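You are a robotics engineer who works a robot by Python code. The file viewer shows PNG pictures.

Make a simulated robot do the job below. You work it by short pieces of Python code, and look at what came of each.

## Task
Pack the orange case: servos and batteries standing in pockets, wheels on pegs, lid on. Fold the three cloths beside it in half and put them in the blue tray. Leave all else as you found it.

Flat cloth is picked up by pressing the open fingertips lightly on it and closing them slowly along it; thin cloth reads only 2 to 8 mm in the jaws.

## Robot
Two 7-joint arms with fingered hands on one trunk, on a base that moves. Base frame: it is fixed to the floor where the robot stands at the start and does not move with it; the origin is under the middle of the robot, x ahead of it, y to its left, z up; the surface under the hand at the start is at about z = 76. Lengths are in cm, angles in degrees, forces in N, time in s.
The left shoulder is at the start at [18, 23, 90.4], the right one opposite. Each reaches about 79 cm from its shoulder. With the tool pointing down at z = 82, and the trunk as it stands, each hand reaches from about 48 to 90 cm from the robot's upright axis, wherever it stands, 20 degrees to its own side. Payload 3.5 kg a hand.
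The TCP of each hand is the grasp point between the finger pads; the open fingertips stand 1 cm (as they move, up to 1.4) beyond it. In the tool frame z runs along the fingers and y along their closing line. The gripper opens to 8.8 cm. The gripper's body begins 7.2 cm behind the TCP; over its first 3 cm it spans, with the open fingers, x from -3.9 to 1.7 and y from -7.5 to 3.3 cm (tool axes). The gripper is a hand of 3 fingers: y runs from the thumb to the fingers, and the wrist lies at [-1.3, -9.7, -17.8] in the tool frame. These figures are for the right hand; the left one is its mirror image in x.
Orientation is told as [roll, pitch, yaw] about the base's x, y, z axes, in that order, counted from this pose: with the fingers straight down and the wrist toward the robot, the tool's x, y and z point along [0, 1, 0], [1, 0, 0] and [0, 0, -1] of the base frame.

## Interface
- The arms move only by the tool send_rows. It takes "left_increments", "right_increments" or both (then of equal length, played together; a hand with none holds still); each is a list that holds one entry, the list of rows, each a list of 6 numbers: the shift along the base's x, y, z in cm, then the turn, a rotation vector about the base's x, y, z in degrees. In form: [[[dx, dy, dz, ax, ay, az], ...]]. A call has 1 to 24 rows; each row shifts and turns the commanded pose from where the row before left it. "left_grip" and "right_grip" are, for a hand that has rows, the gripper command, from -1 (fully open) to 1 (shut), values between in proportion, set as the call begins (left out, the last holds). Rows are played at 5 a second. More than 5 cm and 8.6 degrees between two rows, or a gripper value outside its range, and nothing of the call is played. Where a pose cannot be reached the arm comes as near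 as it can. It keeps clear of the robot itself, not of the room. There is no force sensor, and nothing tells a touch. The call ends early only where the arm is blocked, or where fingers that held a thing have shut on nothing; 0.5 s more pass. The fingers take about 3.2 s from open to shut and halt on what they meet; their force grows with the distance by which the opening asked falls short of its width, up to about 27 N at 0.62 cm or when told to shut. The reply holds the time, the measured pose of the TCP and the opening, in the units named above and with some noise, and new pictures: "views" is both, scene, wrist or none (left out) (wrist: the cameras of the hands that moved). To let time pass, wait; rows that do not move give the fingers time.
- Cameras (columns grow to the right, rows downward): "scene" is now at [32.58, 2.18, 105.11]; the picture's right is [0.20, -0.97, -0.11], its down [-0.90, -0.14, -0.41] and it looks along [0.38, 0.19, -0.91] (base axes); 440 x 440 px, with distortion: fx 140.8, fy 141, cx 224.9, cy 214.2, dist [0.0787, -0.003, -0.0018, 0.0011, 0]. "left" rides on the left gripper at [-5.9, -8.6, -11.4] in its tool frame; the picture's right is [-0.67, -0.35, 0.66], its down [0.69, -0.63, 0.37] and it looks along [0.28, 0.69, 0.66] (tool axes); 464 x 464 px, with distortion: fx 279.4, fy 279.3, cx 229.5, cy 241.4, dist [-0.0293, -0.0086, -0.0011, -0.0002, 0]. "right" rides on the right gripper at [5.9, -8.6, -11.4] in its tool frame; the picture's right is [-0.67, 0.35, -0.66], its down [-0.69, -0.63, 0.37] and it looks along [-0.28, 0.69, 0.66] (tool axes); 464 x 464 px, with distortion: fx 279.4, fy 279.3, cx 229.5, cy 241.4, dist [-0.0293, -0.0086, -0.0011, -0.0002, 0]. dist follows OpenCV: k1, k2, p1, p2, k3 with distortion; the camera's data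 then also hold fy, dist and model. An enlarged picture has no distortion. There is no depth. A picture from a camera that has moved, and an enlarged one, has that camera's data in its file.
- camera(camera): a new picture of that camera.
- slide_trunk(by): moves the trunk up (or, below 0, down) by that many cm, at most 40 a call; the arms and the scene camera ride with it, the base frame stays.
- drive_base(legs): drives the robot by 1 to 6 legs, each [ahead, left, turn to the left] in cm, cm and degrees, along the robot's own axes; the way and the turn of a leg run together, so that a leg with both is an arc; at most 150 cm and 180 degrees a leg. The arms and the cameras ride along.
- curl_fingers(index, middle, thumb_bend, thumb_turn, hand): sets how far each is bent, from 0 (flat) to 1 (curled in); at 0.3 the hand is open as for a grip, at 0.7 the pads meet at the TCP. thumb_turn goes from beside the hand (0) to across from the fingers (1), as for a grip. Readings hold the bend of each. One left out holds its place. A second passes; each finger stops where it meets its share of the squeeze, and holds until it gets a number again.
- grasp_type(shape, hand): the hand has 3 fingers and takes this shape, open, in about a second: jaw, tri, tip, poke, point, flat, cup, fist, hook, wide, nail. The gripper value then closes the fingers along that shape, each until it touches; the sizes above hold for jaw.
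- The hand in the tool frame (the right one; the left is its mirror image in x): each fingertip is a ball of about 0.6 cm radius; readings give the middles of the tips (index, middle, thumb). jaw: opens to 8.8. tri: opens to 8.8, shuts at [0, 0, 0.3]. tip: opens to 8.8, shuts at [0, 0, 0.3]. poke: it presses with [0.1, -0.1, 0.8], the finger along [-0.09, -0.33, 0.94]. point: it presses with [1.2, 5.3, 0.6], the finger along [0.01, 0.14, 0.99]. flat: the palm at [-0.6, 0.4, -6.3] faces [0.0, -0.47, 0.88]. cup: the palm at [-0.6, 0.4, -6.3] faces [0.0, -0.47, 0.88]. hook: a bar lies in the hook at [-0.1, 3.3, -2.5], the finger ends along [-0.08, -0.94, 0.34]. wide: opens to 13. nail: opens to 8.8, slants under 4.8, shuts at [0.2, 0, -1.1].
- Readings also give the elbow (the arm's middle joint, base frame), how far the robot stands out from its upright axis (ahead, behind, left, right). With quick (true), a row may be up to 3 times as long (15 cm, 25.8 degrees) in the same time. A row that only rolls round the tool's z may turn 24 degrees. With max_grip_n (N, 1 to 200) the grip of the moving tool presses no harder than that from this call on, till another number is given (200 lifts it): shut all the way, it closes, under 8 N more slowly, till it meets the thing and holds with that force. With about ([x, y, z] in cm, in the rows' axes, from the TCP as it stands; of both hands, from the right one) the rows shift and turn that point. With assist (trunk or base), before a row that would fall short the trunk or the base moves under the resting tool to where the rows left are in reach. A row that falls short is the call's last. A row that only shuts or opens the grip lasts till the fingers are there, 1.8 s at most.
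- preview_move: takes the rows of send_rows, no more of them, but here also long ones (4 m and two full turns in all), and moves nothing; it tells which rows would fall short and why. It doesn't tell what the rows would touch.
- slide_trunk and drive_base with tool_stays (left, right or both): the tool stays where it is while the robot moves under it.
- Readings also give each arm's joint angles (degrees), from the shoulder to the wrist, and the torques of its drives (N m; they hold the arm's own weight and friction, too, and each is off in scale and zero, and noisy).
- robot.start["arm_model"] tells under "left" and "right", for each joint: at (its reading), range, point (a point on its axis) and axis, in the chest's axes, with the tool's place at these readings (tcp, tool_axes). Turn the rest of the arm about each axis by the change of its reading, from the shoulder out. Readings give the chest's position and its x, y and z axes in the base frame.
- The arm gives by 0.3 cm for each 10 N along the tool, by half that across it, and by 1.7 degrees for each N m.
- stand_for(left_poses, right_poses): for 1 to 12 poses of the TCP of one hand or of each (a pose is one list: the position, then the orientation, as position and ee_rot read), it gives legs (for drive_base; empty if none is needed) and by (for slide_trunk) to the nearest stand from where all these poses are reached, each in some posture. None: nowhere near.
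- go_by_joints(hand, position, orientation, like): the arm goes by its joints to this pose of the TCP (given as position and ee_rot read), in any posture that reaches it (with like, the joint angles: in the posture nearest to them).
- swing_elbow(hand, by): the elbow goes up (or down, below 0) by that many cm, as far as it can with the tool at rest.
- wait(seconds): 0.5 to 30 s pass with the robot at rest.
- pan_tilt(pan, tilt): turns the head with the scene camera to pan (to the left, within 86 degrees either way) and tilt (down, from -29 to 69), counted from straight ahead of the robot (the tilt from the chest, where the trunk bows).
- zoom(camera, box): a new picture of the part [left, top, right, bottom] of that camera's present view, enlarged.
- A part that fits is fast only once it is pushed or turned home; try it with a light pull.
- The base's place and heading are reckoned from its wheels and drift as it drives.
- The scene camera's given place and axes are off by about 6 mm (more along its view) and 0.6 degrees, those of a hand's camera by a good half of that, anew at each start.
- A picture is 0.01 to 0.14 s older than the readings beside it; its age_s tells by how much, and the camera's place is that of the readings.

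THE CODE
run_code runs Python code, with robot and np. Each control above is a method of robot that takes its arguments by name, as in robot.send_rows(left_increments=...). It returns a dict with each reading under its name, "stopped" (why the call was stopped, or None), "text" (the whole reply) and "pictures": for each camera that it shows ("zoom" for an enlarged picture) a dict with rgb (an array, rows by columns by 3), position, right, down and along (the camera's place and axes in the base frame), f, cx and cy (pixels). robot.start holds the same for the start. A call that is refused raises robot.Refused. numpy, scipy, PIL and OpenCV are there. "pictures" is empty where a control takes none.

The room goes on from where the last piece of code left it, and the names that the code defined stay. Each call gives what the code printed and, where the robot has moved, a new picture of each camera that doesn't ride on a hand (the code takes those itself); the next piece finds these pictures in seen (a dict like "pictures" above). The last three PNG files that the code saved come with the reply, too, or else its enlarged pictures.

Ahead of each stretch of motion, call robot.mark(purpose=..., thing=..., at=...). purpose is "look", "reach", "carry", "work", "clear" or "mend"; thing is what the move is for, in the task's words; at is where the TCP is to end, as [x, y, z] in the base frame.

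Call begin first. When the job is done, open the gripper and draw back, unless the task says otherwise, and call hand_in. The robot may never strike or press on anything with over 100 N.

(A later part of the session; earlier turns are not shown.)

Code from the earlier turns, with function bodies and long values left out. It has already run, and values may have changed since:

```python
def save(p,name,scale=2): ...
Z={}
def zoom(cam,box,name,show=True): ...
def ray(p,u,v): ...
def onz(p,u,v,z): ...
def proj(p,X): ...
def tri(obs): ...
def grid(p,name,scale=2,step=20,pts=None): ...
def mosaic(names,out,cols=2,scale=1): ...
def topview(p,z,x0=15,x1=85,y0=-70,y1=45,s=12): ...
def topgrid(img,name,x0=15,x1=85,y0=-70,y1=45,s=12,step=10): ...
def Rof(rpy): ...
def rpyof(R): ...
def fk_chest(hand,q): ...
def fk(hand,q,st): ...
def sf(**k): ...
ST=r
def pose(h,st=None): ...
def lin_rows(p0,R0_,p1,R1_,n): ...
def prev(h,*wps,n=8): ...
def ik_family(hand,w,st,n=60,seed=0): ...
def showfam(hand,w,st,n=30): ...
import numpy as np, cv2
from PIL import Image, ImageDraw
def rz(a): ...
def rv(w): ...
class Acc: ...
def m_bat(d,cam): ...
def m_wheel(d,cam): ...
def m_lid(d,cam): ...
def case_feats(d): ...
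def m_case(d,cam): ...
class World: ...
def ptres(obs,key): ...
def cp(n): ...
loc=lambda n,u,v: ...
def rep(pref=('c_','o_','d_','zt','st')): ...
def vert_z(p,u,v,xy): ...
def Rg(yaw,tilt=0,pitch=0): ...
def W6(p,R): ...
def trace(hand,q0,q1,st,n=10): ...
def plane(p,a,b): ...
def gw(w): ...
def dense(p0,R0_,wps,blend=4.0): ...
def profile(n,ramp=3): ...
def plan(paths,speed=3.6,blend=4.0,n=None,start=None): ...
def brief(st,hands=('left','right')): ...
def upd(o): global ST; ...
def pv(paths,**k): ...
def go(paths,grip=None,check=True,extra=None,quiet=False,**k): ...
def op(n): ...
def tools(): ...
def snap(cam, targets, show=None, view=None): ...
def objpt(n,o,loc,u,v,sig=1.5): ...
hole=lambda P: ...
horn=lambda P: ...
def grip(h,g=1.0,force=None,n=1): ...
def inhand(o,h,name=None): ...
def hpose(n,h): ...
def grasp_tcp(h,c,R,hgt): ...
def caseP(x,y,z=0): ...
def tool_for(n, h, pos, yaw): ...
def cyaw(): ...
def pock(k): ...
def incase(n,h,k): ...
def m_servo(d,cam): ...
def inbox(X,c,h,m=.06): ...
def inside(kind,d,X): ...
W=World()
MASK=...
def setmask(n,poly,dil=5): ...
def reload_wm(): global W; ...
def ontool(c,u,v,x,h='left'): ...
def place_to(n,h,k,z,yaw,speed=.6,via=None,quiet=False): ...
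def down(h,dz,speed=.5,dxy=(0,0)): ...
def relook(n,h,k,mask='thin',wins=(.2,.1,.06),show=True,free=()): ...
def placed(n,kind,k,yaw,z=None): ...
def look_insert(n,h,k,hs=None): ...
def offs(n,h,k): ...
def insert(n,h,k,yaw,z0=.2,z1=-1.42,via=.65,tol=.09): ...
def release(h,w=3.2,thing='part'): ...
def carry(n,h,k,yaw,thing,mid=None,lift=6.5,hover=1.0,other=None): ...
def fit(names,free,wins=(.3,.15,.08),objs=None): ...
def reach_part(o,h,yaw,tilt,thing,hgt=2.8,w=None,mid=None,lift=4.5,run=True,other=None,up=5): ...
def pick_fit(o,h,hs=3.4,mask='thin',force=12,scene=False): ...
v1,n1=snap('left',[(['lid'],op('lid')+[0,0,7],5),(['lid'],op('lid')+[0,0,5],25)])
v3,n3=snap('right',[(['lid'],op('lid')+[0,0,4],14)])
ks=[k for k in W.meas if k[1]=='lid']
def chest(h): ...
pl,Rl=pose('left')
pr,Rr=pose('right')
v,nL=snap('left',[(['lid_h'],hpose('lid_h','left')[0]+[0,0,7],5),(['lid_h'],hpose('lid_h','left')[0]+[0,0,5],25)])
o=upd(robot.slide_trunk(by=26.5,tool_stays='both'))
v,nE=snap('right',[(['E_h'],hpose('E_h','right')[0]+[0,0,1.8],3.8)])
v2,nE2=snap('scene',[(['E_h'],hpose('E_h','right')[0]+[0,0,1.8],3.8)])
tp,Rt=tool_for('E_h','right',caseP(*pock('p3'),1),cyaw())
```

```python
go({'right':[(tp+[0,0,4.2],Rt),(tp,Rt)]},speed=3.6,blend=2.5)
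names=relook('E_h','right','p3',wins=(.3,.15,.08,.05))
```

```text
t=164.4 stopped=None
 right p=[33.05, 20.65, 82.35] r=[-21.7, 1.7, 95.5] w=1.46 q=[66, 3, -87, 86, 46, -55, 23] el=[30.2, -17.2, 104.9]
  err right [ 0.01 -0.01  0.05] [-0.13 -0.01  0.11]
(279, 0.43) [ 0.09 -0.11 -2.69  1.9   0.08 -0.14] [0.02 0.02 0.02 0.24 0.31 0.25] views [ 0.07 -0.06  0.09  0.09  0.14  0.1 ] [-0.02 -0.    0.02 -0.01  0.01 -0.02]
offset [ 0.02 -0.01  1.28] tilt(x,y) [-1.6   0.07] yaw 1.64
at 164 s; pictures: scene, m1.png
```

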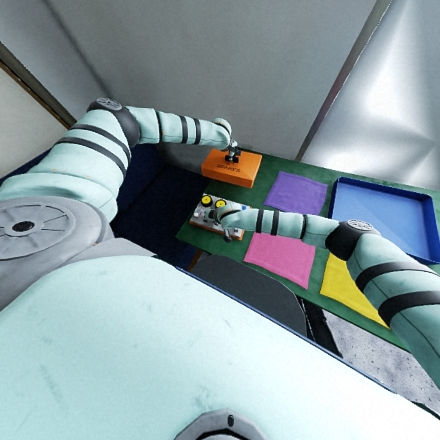

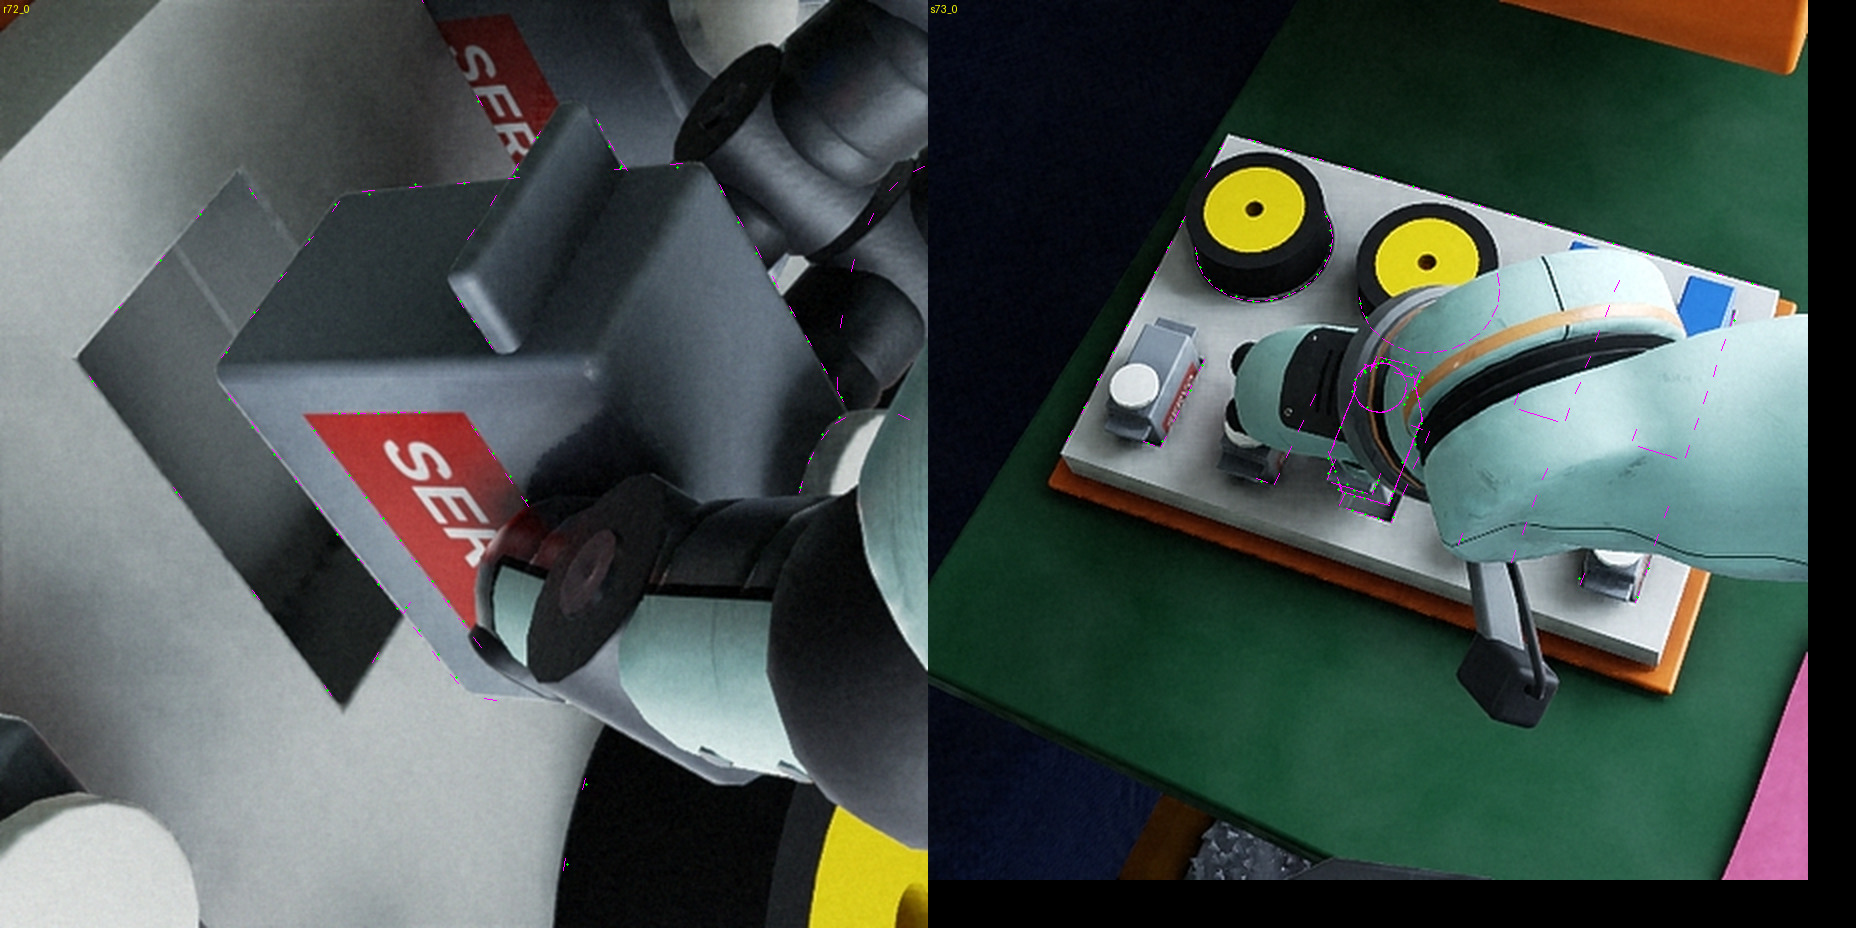

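```python
vr=W.im[names[0]]['view']
print(fit(nE,['o_E_h']),W.P['o_E_h'],W.sd['o_E_h'])
W.sig['v_'+vr][:]=[.08]*3+[.15]*3
print(fit(names[:2],['o_E_h','v_'+vr],wins=(.2,.12,.07,.05)),W.P['o_E_h'],W.sd['o_E_h'],W.P['v_'+vr],W.sd['v_'+vr]);print(incase('E_h','right','p3'))
W.draw(names[:2],'m1.png',scale=2)
for q in [(names[0],'E_h'),(names[0],'case'),(names[1],'case')]: print(W.res1(q,W.P).round(1))
```

```text
(62, 0.2) [ 0.04 -0.16 -2.85  1.79  0.74 -1.7 ] [0.02 0.02 0.03 0.29 0.37 0.3 ]
(124, 0.27) [ 0.12 -0.05 -2.78  1.27  0.6   0.43] [0.02 0.02 0.03 0.3  0.33 0.27] [ 0.06 -0.07  0.11  0.06  0.15  0.14] [0.03 0.03 0.02 0.07 0.09 0.06]
offset [0.05 0.04 1.2 ] tilt(x,y) [-1.11  0.71] yaw 2.19
[-0.  -0.1 -0.1  0.3  0.2  0.2  0.2  0.2  0.2  0.2  0.2  0.2  0.2  0.2 -1.  -0.3 -0.3 -0.3 -0.3 -0.3  0.3  0.3  0.3  0.3  0.2  0.3  0.3  0.1  0.  -0.  -0.2
 -0.4 -0.6 -0.6 -0.5 -0.5 -0.4 -0.5 -0.5 -0.5 -0.5  0.6  0.5  0.6  0.  -0.1 -0.1  0.2  0.4  0.4  1.  -0.8  0.1 -0.3 -0.1  0.8  0.1  0.2 -0.2  0.3  0.3 -0.1
 -0.1  0. ]
[-0.9 -0.  -0.7  0.2 -0.1 -0.4 -0.1 -0.3  0.4  0.4  0.3  1.4  1.3]
[-0.7  0.  -1.2  0.3  0.2  0.4 -0.5 -0.2 -0.6 -0.3  0.5 -0.1 -0.3  0.1 -0.  -0.1  0.  -0.1  0.3  0.  -0.1  0.5 -0.9 -0.8 -1.2  0.1 -0.  -0.2 -0.2 -0.5 -0.4
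  1.   1.  -2.  -2.6 -1.7  0.8  0.9  0.8  0.3  0.1  0.4 -0.  -0.3  2.5  2.3 -0.3]
at 164 s; pictures: m1.png
```

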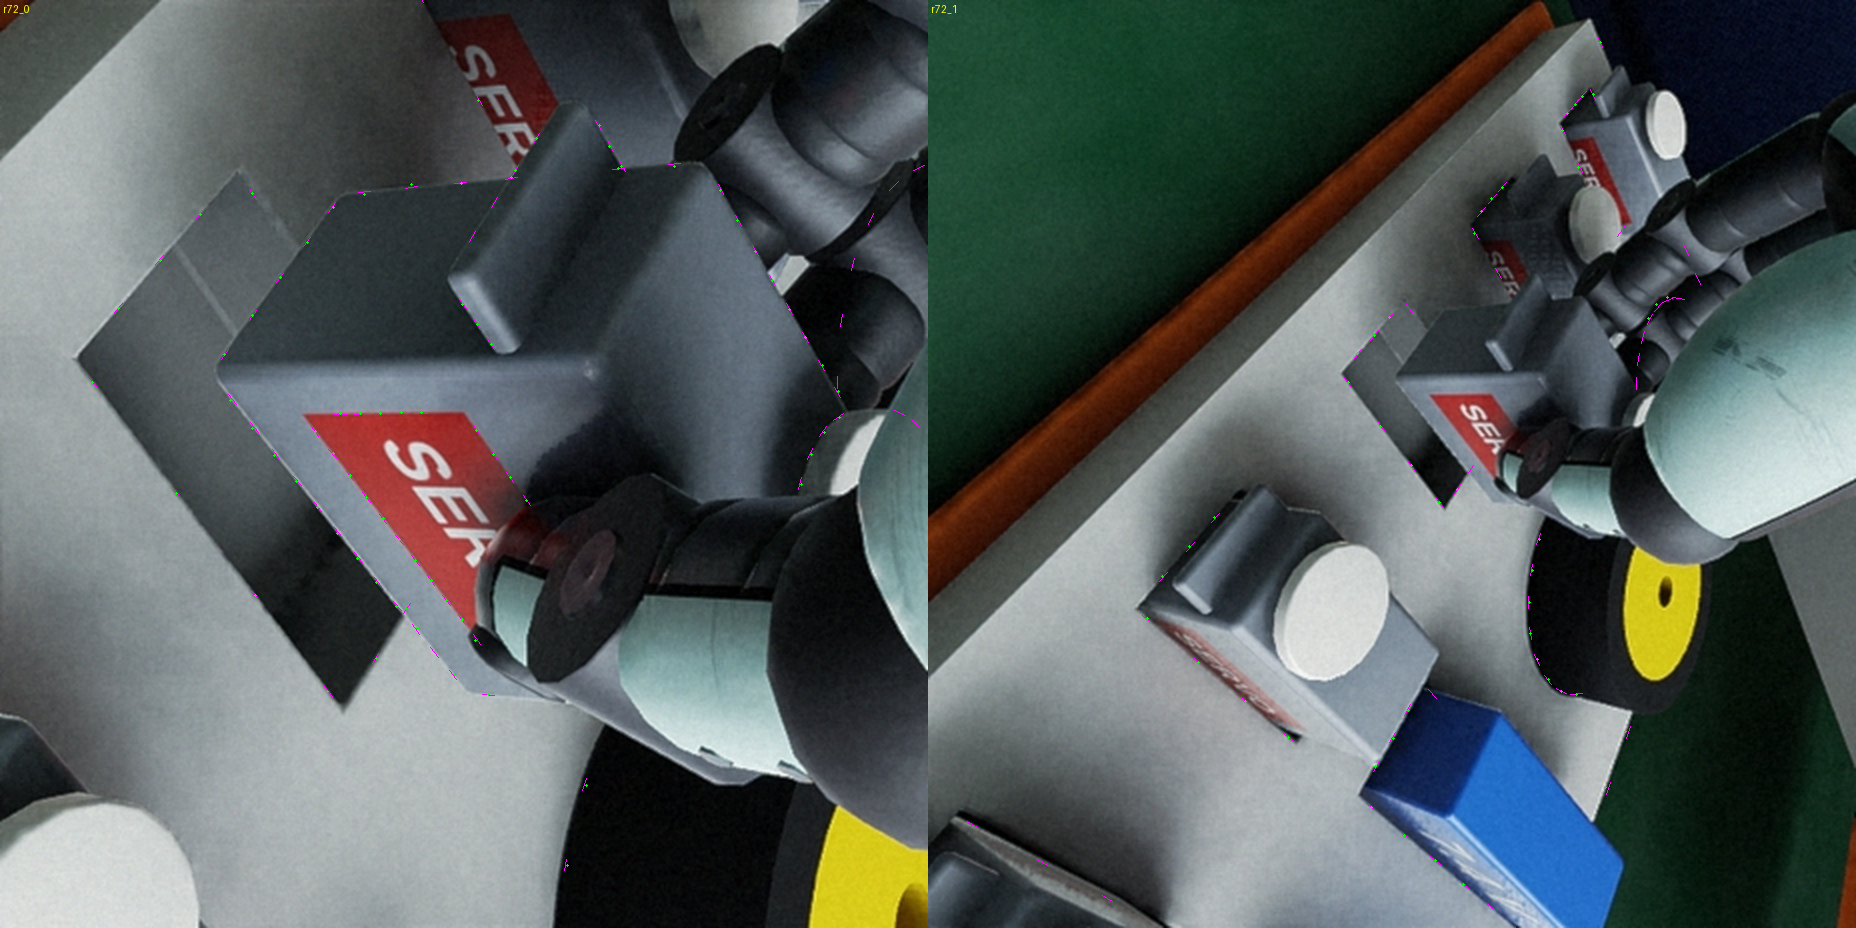

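```python
def relook_h(n,h,k,mask='thin',wins=(.2,.12,.07,.05),dil=7):
    X=hpose(n,h)[0];v,ns=snap(h,[([n,'case'],X+[0,0,1.0],3.8),(['case'],X+[0,0,-1],9)])
    for q in ns: W.im[q]['occ']=[n]+[o for o in W.ob if o.endswith('p') and o!=n];setmask(q,MASK[mask],dil)
    W.sig['v_'+v][:]=[.08]*3+[.15]*3
    print(fit(ns,['o_'+n,'v_'+v],wins=wins),W.P['o_'+n],W.P['v_'+v]);print(incase(n,h,k));W.draw(ns,'m1.png',scale=2);return ns
place_to('E_h','right','p3',.25,cyaw(),via=.7,quiet=True)
ns=relook_h('E_h','right','p3')
```

```text
offset [-0.01  0.02  0.34] tilt(x,y) [-0.19  0.24] yaw 0.16
(103, 0.33) [ 0.01 -0.06 -2.78  2.13  1.62 -1.38] [ 0.1  -0.06  0.1   0.05  0.04  0.07]
offset [-0.12  0.02  0.33] tilt(x,y) [ 0.83 -0.63] yaw -1.65
at 166 s; pictures: scene, m1.png
```

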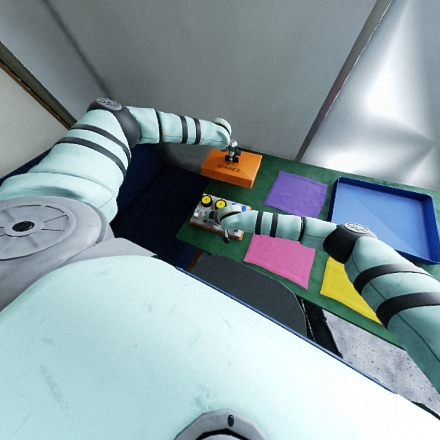

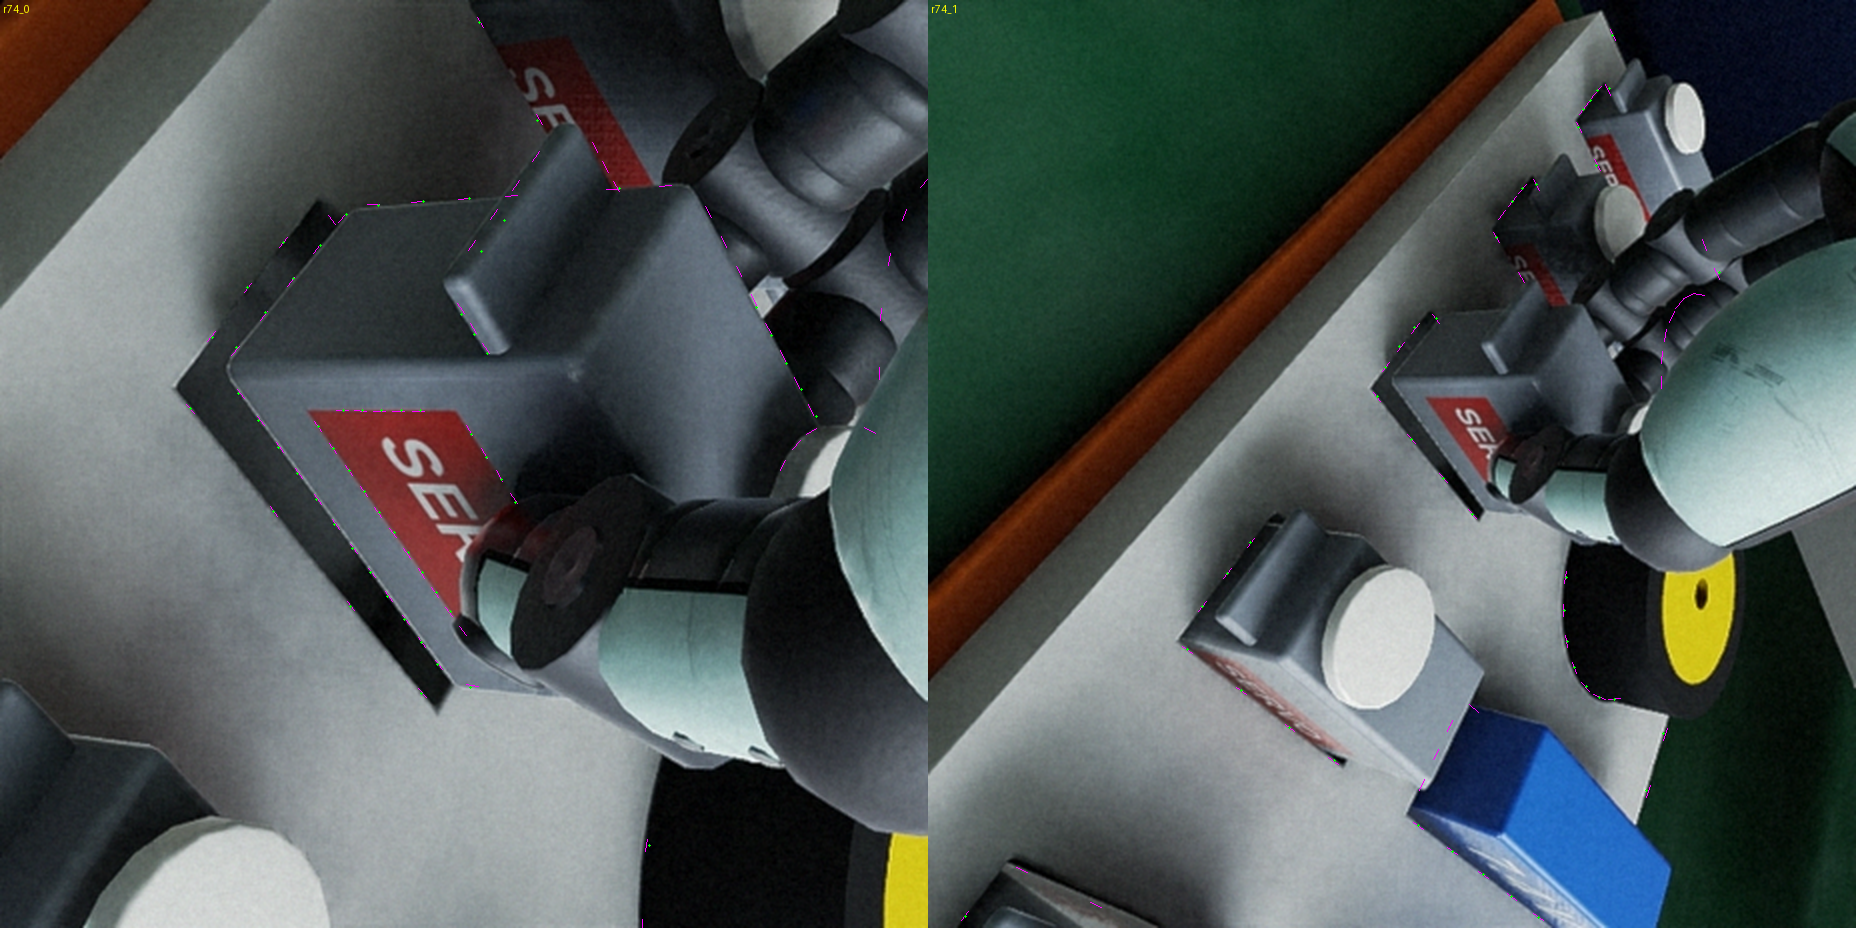

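```python
p,R=pose('right');R2=rz(.8)@R
go({'right':[(p+[.07,-.02,-.15],R2),(p+[.07,-.02,-1.72],R2)]},speed=.45,blend=.1)
ns=relook_h('E_h','right','p3');print(ST['right_fingertips'])
```

```text
t=168.3 stopped=None
 right p=[33.19, 20.63, 79.77] r=[-20.7, 1.3, 94.0] w=1.44 q=[63, 1, -88, 81, 44, -52, 22] el=[29.2, -16.9, 103.6]
  err right [ 0.08  0.04 -0.01] [-0.11  0.09 -0.3 ]
(69, 0.68) [-0.27 -0.55 -2.45 -0.01  3.49 -3.84] [ 0.03  0.01  0.05  0.27  0.26 -0.07]
offset [-0.25 -0.46 -1.05] tilt(x,y) [2.8  1.63] yaw -3.70
[[0.6, 1.25, 0.3], [-0.86, 1.2, 0.32], [0.13, -1.49, 0.2]]
at 168 s; pictures: scene, m1.png
```

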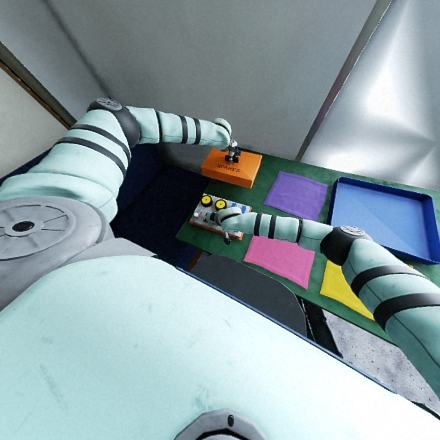

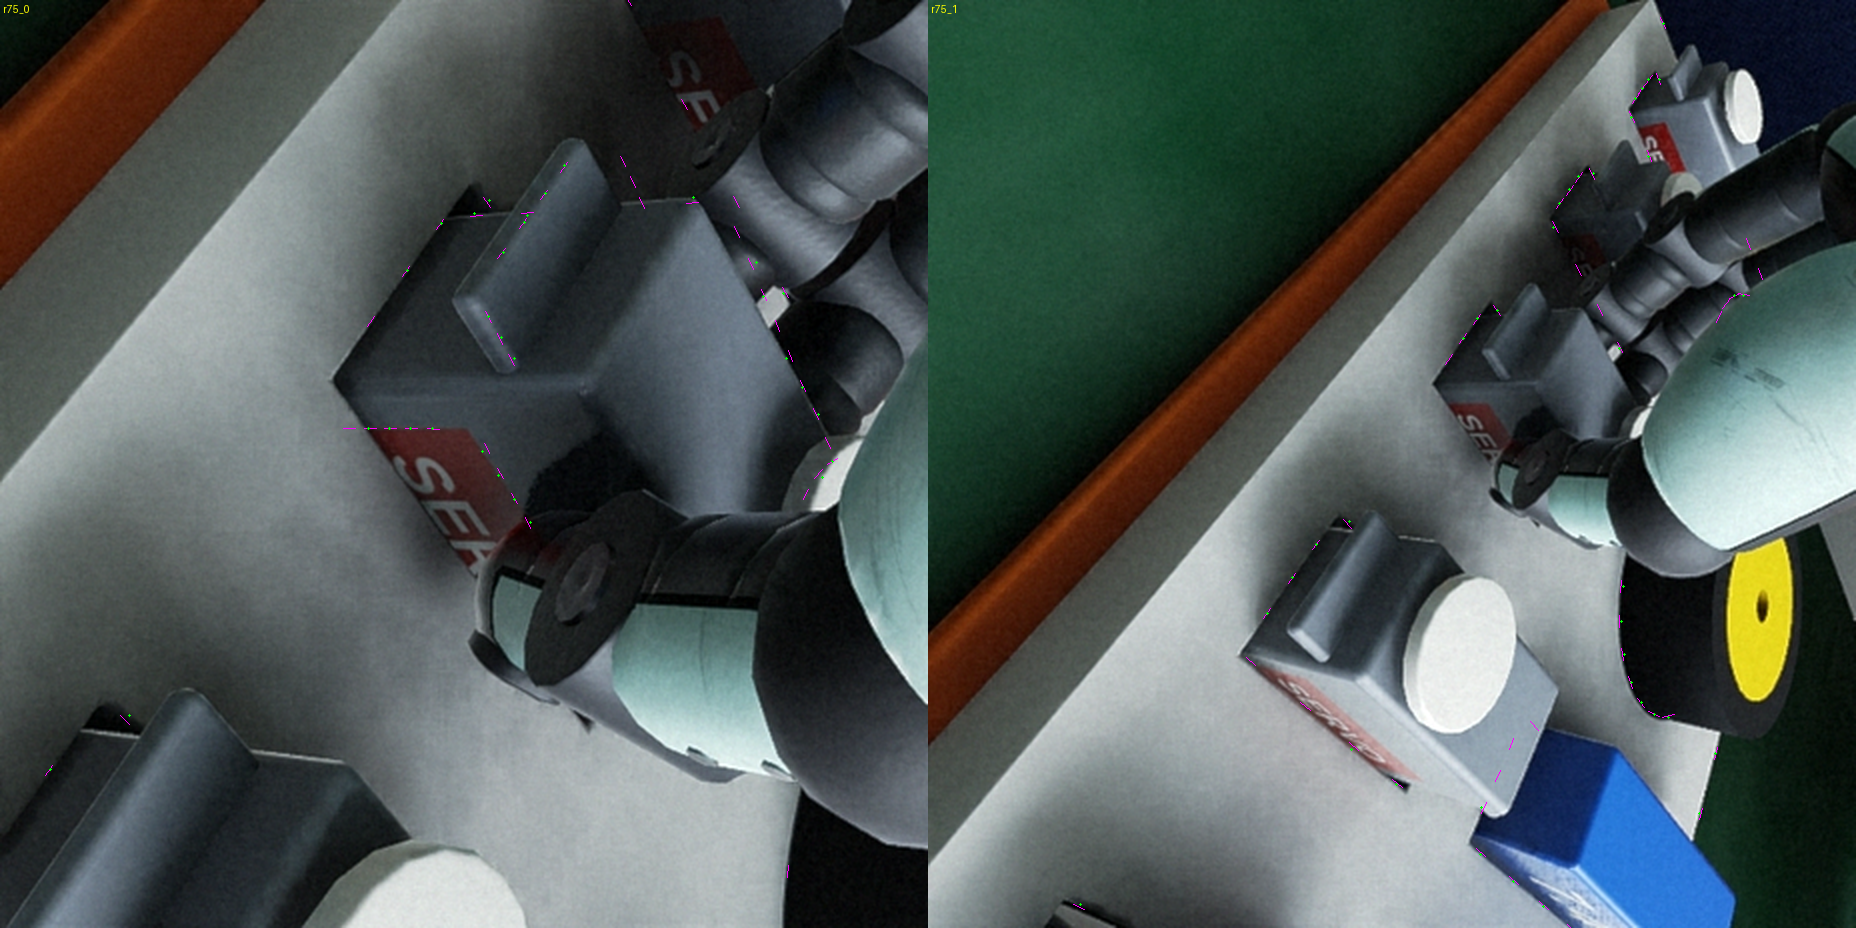

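```python
release('right',2.9,'servo');placed('Ep','servo','p3',cyaw())
p,R=pose('right')
go({'right':[(p+[0,0,6],R),([36,-9,85],Rg(88))]},speed=3.4,blend=2.5)
parts=['Ap','Bp','Ep','Dp','Cp','bat1p','bat2p','W1p','W2p']
for k in [k for k in W.meas if k[1] in parts]: W.meas.pop(k)
v2,n2=snap('scene',[(parts+['case'],op('case')+[0,0,1],9)])
v3,n3=snap('right',[(parts+['case'],op('case')+[0,0,1],12)]);setmask(n3[0],MASK['thin'],15)
print(fit(n2+n3,['o_'+q for q in parts]+['v_'+v2,'v_'+v3],wins=(.25,.15,.1)))
for q,k in zip(parts,['p1','p2','p3','p4','p5','b2','b1','g1','g2']): print(q,incase(q,'left',k))
print(W.P['v_'+v2],W.P['v_'+v3])
Image.fromarray(Z[n2[0]]['rgb']).resize((880,880),Image.LANCZOS).save('m1.png');Image.fromarray(Z[n3[0]]['rgb']).resize((928,928),Image.LANCZOS).save('m2.png')
```

```text
t=169.5 stopped=None
 right p=[33.18, 20.61, 79.79] r=[-20.7, 1.3, 94.0] w=2.76 q=[63, 1, -88, 81, 44, -52, 23] el=[29.2, -16.9, 103.6] [[0.61, 2.04, 0.31], [-0.92, 2.02, 0.3], [0.04, -2.12, 0.2]]
t=173.2 stopped=None
 right p=[35.94, -8.98, 85.03] r=[-0.3, -0.2, 87.9] w=2.83 q=[66, 57, -89, 114, 89, -35, -12] el=[27.6, -43.2, 114.4]
  err right [-0.06  0.02  0.03] [ 0.19 -0.31 -0.1 ]
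(1092, 0.33)
Ap offset [ 0.03  0.07 -1.37] tilt(x,y) [ 0.41 -1.06] yaw 0.93
Bp offset [-0.02  0.03 -1.36] tilt(x,y) [0.3  0.76] yaw 1.20
Ep offset [-0.01 -0.06 -1.35] tilt(x,y) [1.23 0.53] yaw 0.75
Dp offset [ 0.25  0.07 -1.93] tilt(x,y) [-0.88  1.02] yaw 0.83
Cp offset [-0.01 -0.02 -1.37] tilt(x,y) [0.29 0.67] yaw 1.41
bat1p offset [-0.   -0.05 -1.42] tilt(x,y) [ 0.25 -0.11] yaw 0.37
bat2p offset [ 0.01  0.09 -1.42] tilt(x,y) [ 0.88 -1.17] yaw -0.89
W1p offset [ 0.1   0.1  -0.01] tilt(x,y) [ 0.03 -0.56] yaw -4.30
W2p offset [-0.01 -0.05 -0.01] tilt(x,y) [ 0.02 -0.55] yaw -4.30
[-0.01  0.    0.   -0.    0.    0.01] [ 0.08 -0.02  0.05  0.01  0.02 -0.04]
at 173 s; pictures: scene, m1.png, m2.png
```

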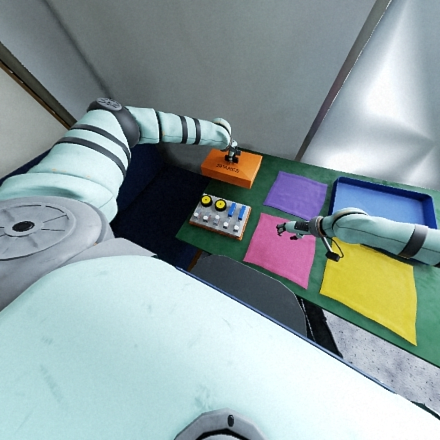

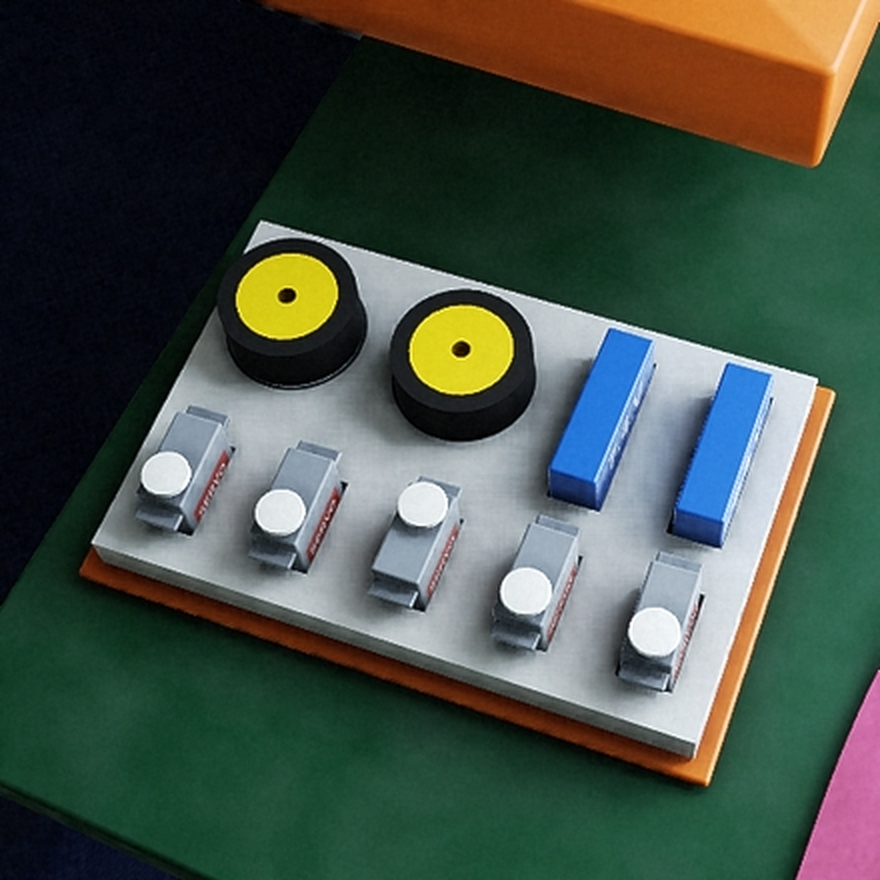

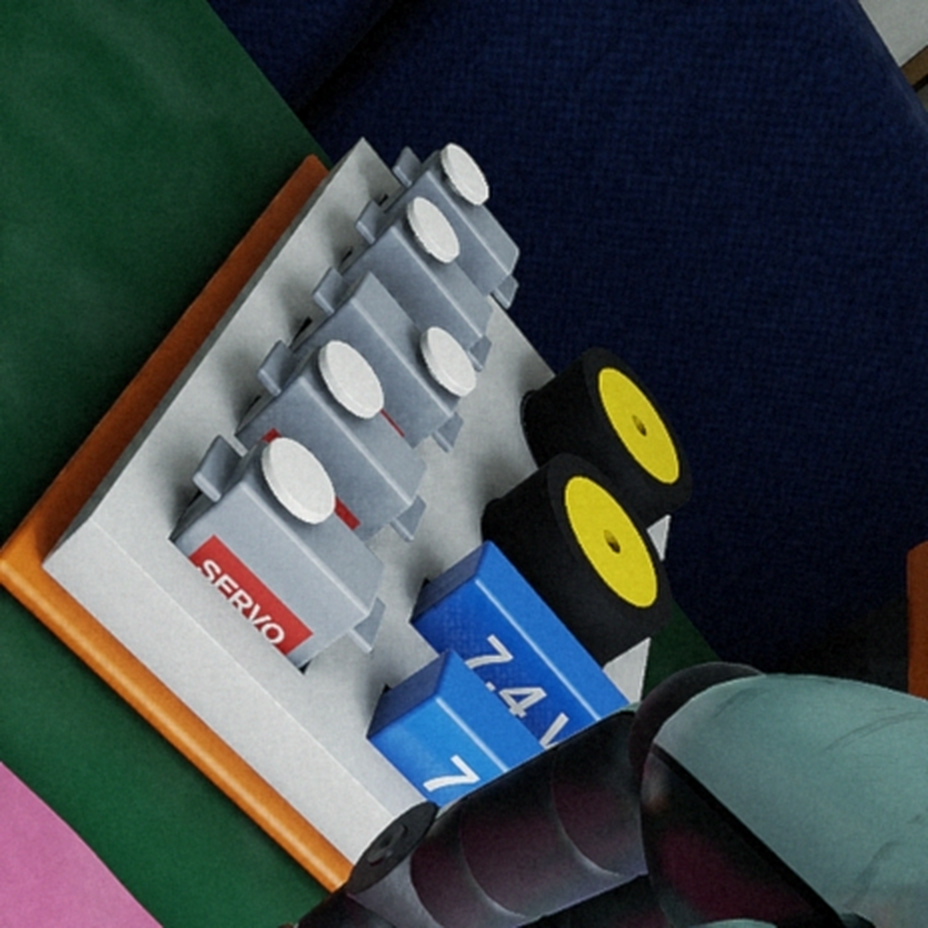

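```python
a,b=cp(n2[0]),cp(n3[0]);ct,cR=W.objpose('case')
for nm,u,v in [('foam bot NR',(693,757),(43,567)),('foam top NR',(697,743),(88,520)),('plate NL',(82,572),(312,157)),('foam top NL',(92,542),(362,138))]:
    X,e=tri([(a,u[0]/2,u[1]/2),(b,v[0]/2,v[1]/2)]);print(nm,cR.T@(X-ct),e)
placed('Dp','servo','p4',cyaw()-180);print(fit(n2+n3,['o_Dp'],objs=['Dp'],wins=(.15,.1)),incase('Dp','left','p4'))
X=hpose('lid_h','left')[0]
v,nL=snap('left',[(['lid_h'],X+[0,0,7],5),(['lid_h'],X+[0,0,5],25)])
for q in nL: setmask(q,MASK['thin'],7)
v2,nS=snap('scene',[(['lid_h'],X+[0,0,3],13)])
v3,nR=snap('right',[(['lid_h'],X+[0,0,3],13)]);setmask(nR[0],MASK['thin'],25)
print(fit(nL+nS+nR,['o_lid_h'],wins=(.6,.3,.2,.1)),W.P['o_lid_h'],W.sd['o_lid_h']);W.draw(nL+nS+nR,'m1.png',cols=2)
tp,Rt=tool_for('lid_h','left',caseP(0,0,3.4),cyaw());print(tp,rpyof(Rt))
print(pv({'left':[(tp+[4,0,1],Rt),(tp,Rt),(tp-[0,0,5.3],Rt)]}))
```

```text
foam bot NR [ -8.23 -12.53  -1.77] [0.02, 0.02]
foam top NR [ -8.25 -12.6   -0.03] [0.0, 0.0]
plate NL [-8.96 13.23 -1.86] [0.02, 0.02]
foam top NL [-8.26 12.57  0.01] [0.01, 0.01]
(126, 0.34) offset [-0.07 -0.   -1.37] tilt(x,y) [0.71 0.17] yaw 0.31
(103, 0.46) [-0.24  0.01 -6.82 -0.97  1.   -0.78] [0.02 0.01 0.02 0.08 0.13 0.1 ]
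[37.93 20.7  88.61] [ 0.37 -0.99  4.6 ]
(11, 'every row is in reach')
at 173 s; pictures: scene, m1.png
```

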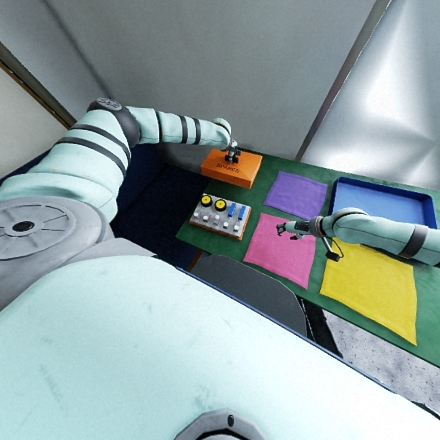

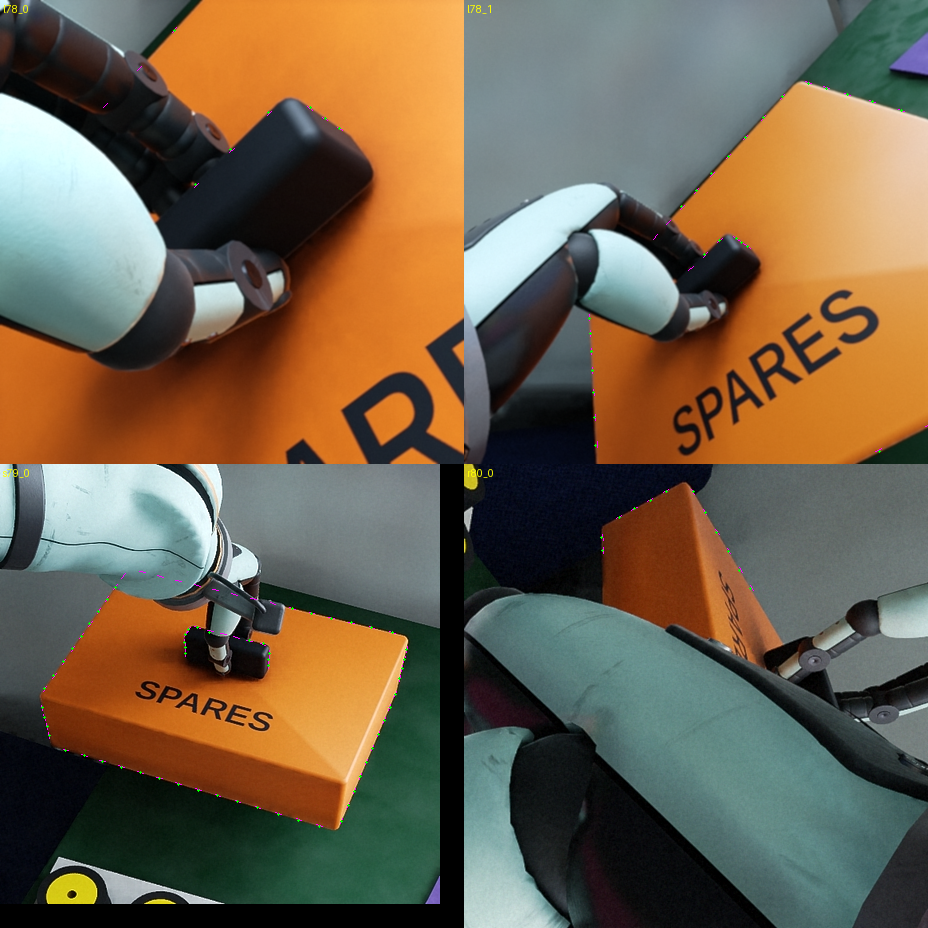

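```python
W.sig['o_lid_h'][:]=[1,1,.5,5,5,8]
def lidstate():
    t,R=hpose('lid_h','left');ct,cR=W.objpose('case');Rr=cR.T@R;d=W.P['d_lid']
    cs=np.array([cR.T@(t+R@[a*d[0]/2,b*d[1]/2,0]-ct)-[a*d[0]/2,b*d[1]/2,0] for a,b in((-1,1),(-1,-1),(1,-1),(1,1))])
    print('centre',cR.T@(t-ct),'tilt',np.degrees(Rr[:2,2]),'yaw',round(np.degrees(np.arctan2(Rr[1,0],Rr[0,0])),2),'\ncorners NL NR FR FL',cs.round(2).tolist());return cs
def looklid(wins=(.5,.3,.15,.1)):
    X,R=hpose('lid_h','left');d=W.P['d_lid']
    v,nL=snap('left',[(['lid_h'],X+[0,0,5],25)]);setmask(nL[0],MASK['thin'],7)
    v2,nS=snap('scene',[(['lid_h','case'],X+[-2,0,1],12)])
    v3,nR=snap('right',[(['lid_h','case'],X+[-2,-4,1],12),(['lid_h','case'],X+R@[-d[0]/2,-d[1]/2,0],4)])
    for q in nR: setmask(q,MASK['thin'],25)
    W.P['v_'+v3][:]=W.P0['v_'+v3][:]=[.08,-.02,.05,.01,.02,-.04]
    for q in nS+nR: W.im[q]['objs']=['lid_h']
    print(fit(nL+nS+nR,['o_lid_h'],wins=wins),W.P['o_lid_h'],W.sd['o_lid_h']);W.draw(nL+nS+nR,'m1.png',cols=2,scale=2);lidstate();return nL+nS+nR
robot.mark(purpose='carry',thing='lid',at=[37.9,20.7,83.4])
tp,Rt=tool_for('lid_h','left',caseP(0,0,3.7),cyaw())
go({'left':[(tp+[6,1,.7],Rt),(tp,Rt)]},speed=2.8)
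nl=looklid()
```

```text
t=176.1 stopped=None
 left p=[37.93, 20.7, 88.95] r=[0.2, -1.2, 4.8] w=1.1 q=[62, 69, -89, 137, 47, -91, 131] el=[23.7, 47.4, 116.4]
  err left [-0.   -0.    0.04] [-0.16 -0.22  0.19]
(116, 0.53) [-0.34  0.03 -6.78 -0.38  1.22 -0.36] [0.01 0.01 0.01 0.05 0.09 0.06]
centre [-0.08 -0.01  3.78] tilt [ 0.02 -0.41] yaw 0.62 
corners NL NR FR FL [[-0.22, -0.1, 3.88], [0.07, -0.1, 3.69], [0.06, 0.09, 3.69], [-0.22, 0.08, 3.87]]
at 176 s; pictures: scene, m1.png
```

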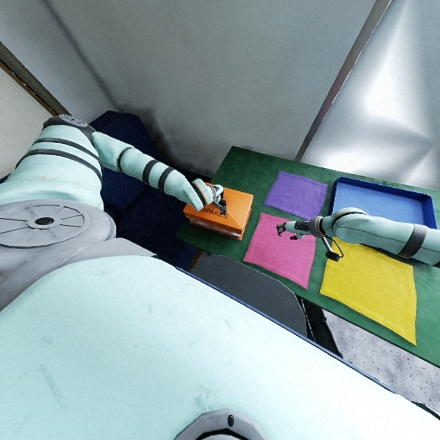

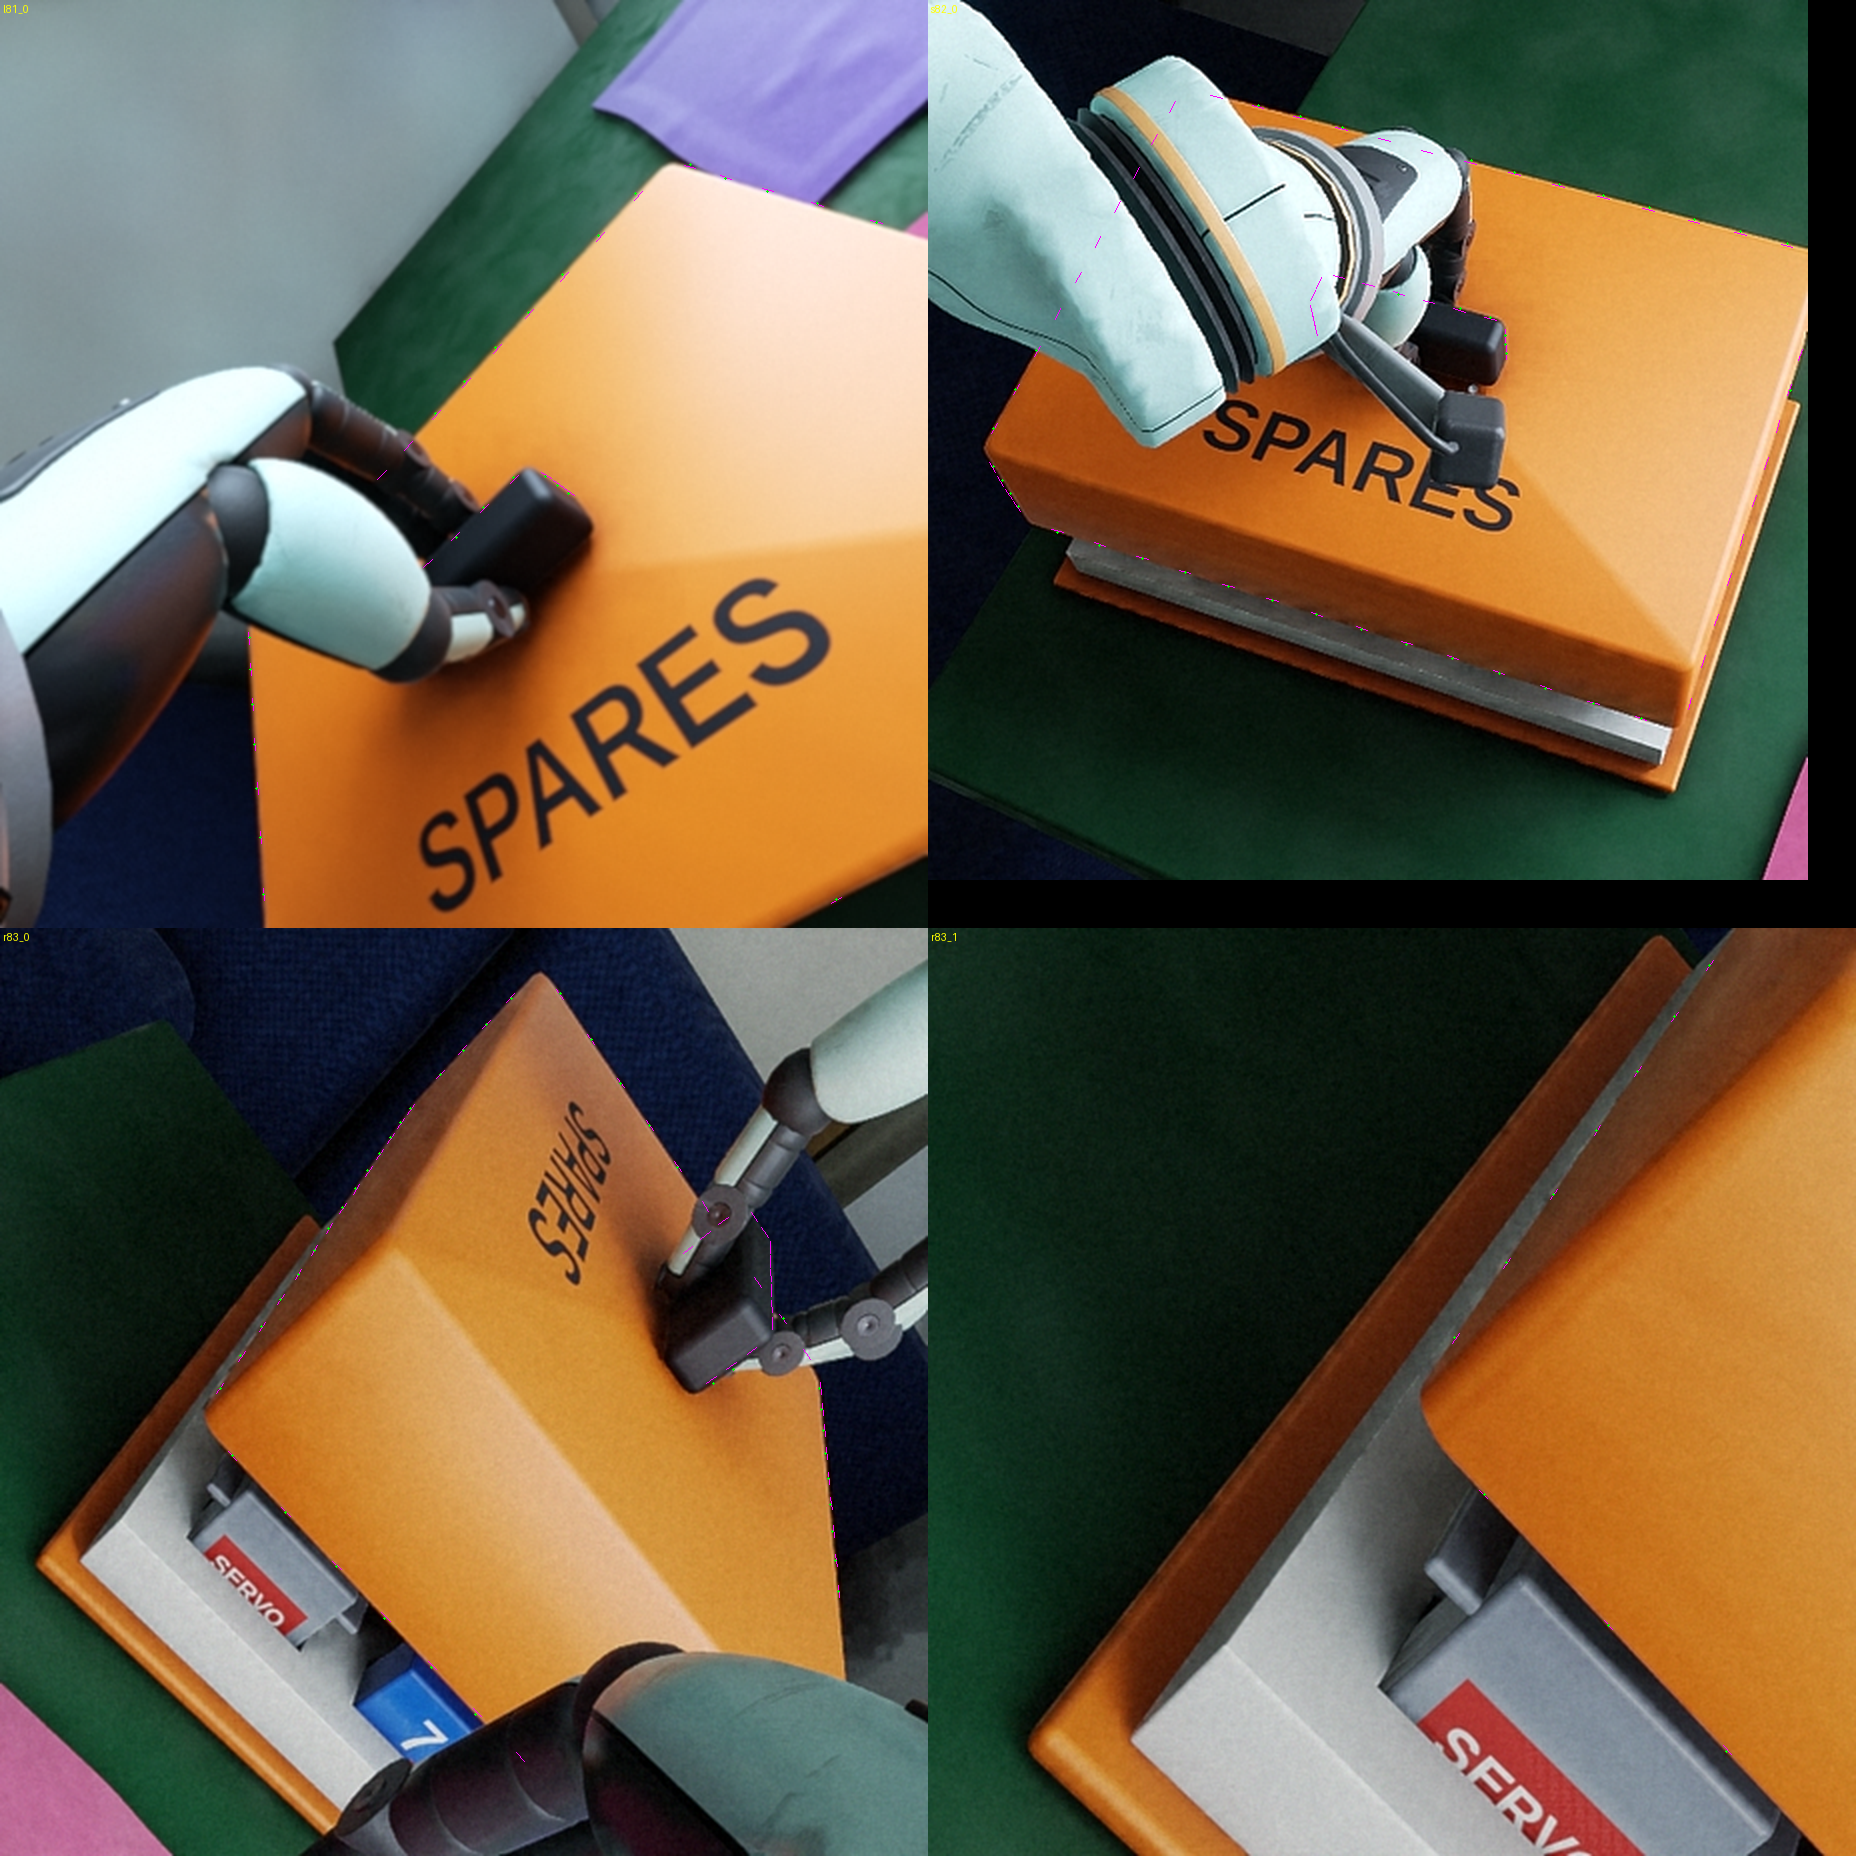

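```python
vs=list({'v_'+W.im[q]['view'] for q in nl})
ks=[k for k in W.meas if k[1]=='lid' or k[0] in nl]
print(W.solve(free=['o_lid','o_lid_h','d_lid']+vs,keys=ks),W.P['d_lid'],[W.P[v] for v in vs]);lidstate()
w=[tool_for('lid_h','left',caseP(0,0,z),cyaw()) for z in(3.0,.35)]
go({'left':w},speed=.9,blend=.3)
nl=looklid()
```

```text
(356, 0.26) [17.5  26.13  5.6   1.53  6.9   2.55] [array([ 0.  , -0.  ,  0.02, -0.  , -0.  , -0.  ]), array([ 0.02, -0.01, -0.01, -0.01,  0.02,  0.03]), array([ 0.1 , -0.04,  0.05,  0.02,  0.06, -0.07])]
centre [-0.06 -0.01  3.8 ] tilt [ 0.09 -0.38] yaw 0.63 
corners NL NR FR FL [[-0.21, -0.11, 3.91], [0.08, -0.1, 3.73], [0.08, 0.09, 3.7], [-0.21, 0.09, 3.88]]
t=177.6 stopped=None
 left p=[37.88, 20.77, 85.5] r=[-0.3, -1.2, 4.3] w=1.13 q=[59, 66, -92, 132, 39, -87, 130] el=[23.6, 47.0, 114.5]
  err left [-0.1   0.01  0.  ] [-0.12  0.08  0.11]
(106, 0.45) [-0.27  0.13 -6.78  0.64  0.98  1.5 ] [0.01 0.01 0.01 0.05 0.1  0.06]
centre [-0.05  0.11  0.33] tilt [-0.22 -0.93] yaw 1.98 
corners NL NR FR FL [[-0.5, -0.2, 0.5], [0.4, -0.18, 0.08], [0.39, 0.42, 0.16], [-0.51, 0.4, 0.58]]
at 178 s; pictures: scene, m1.png
```

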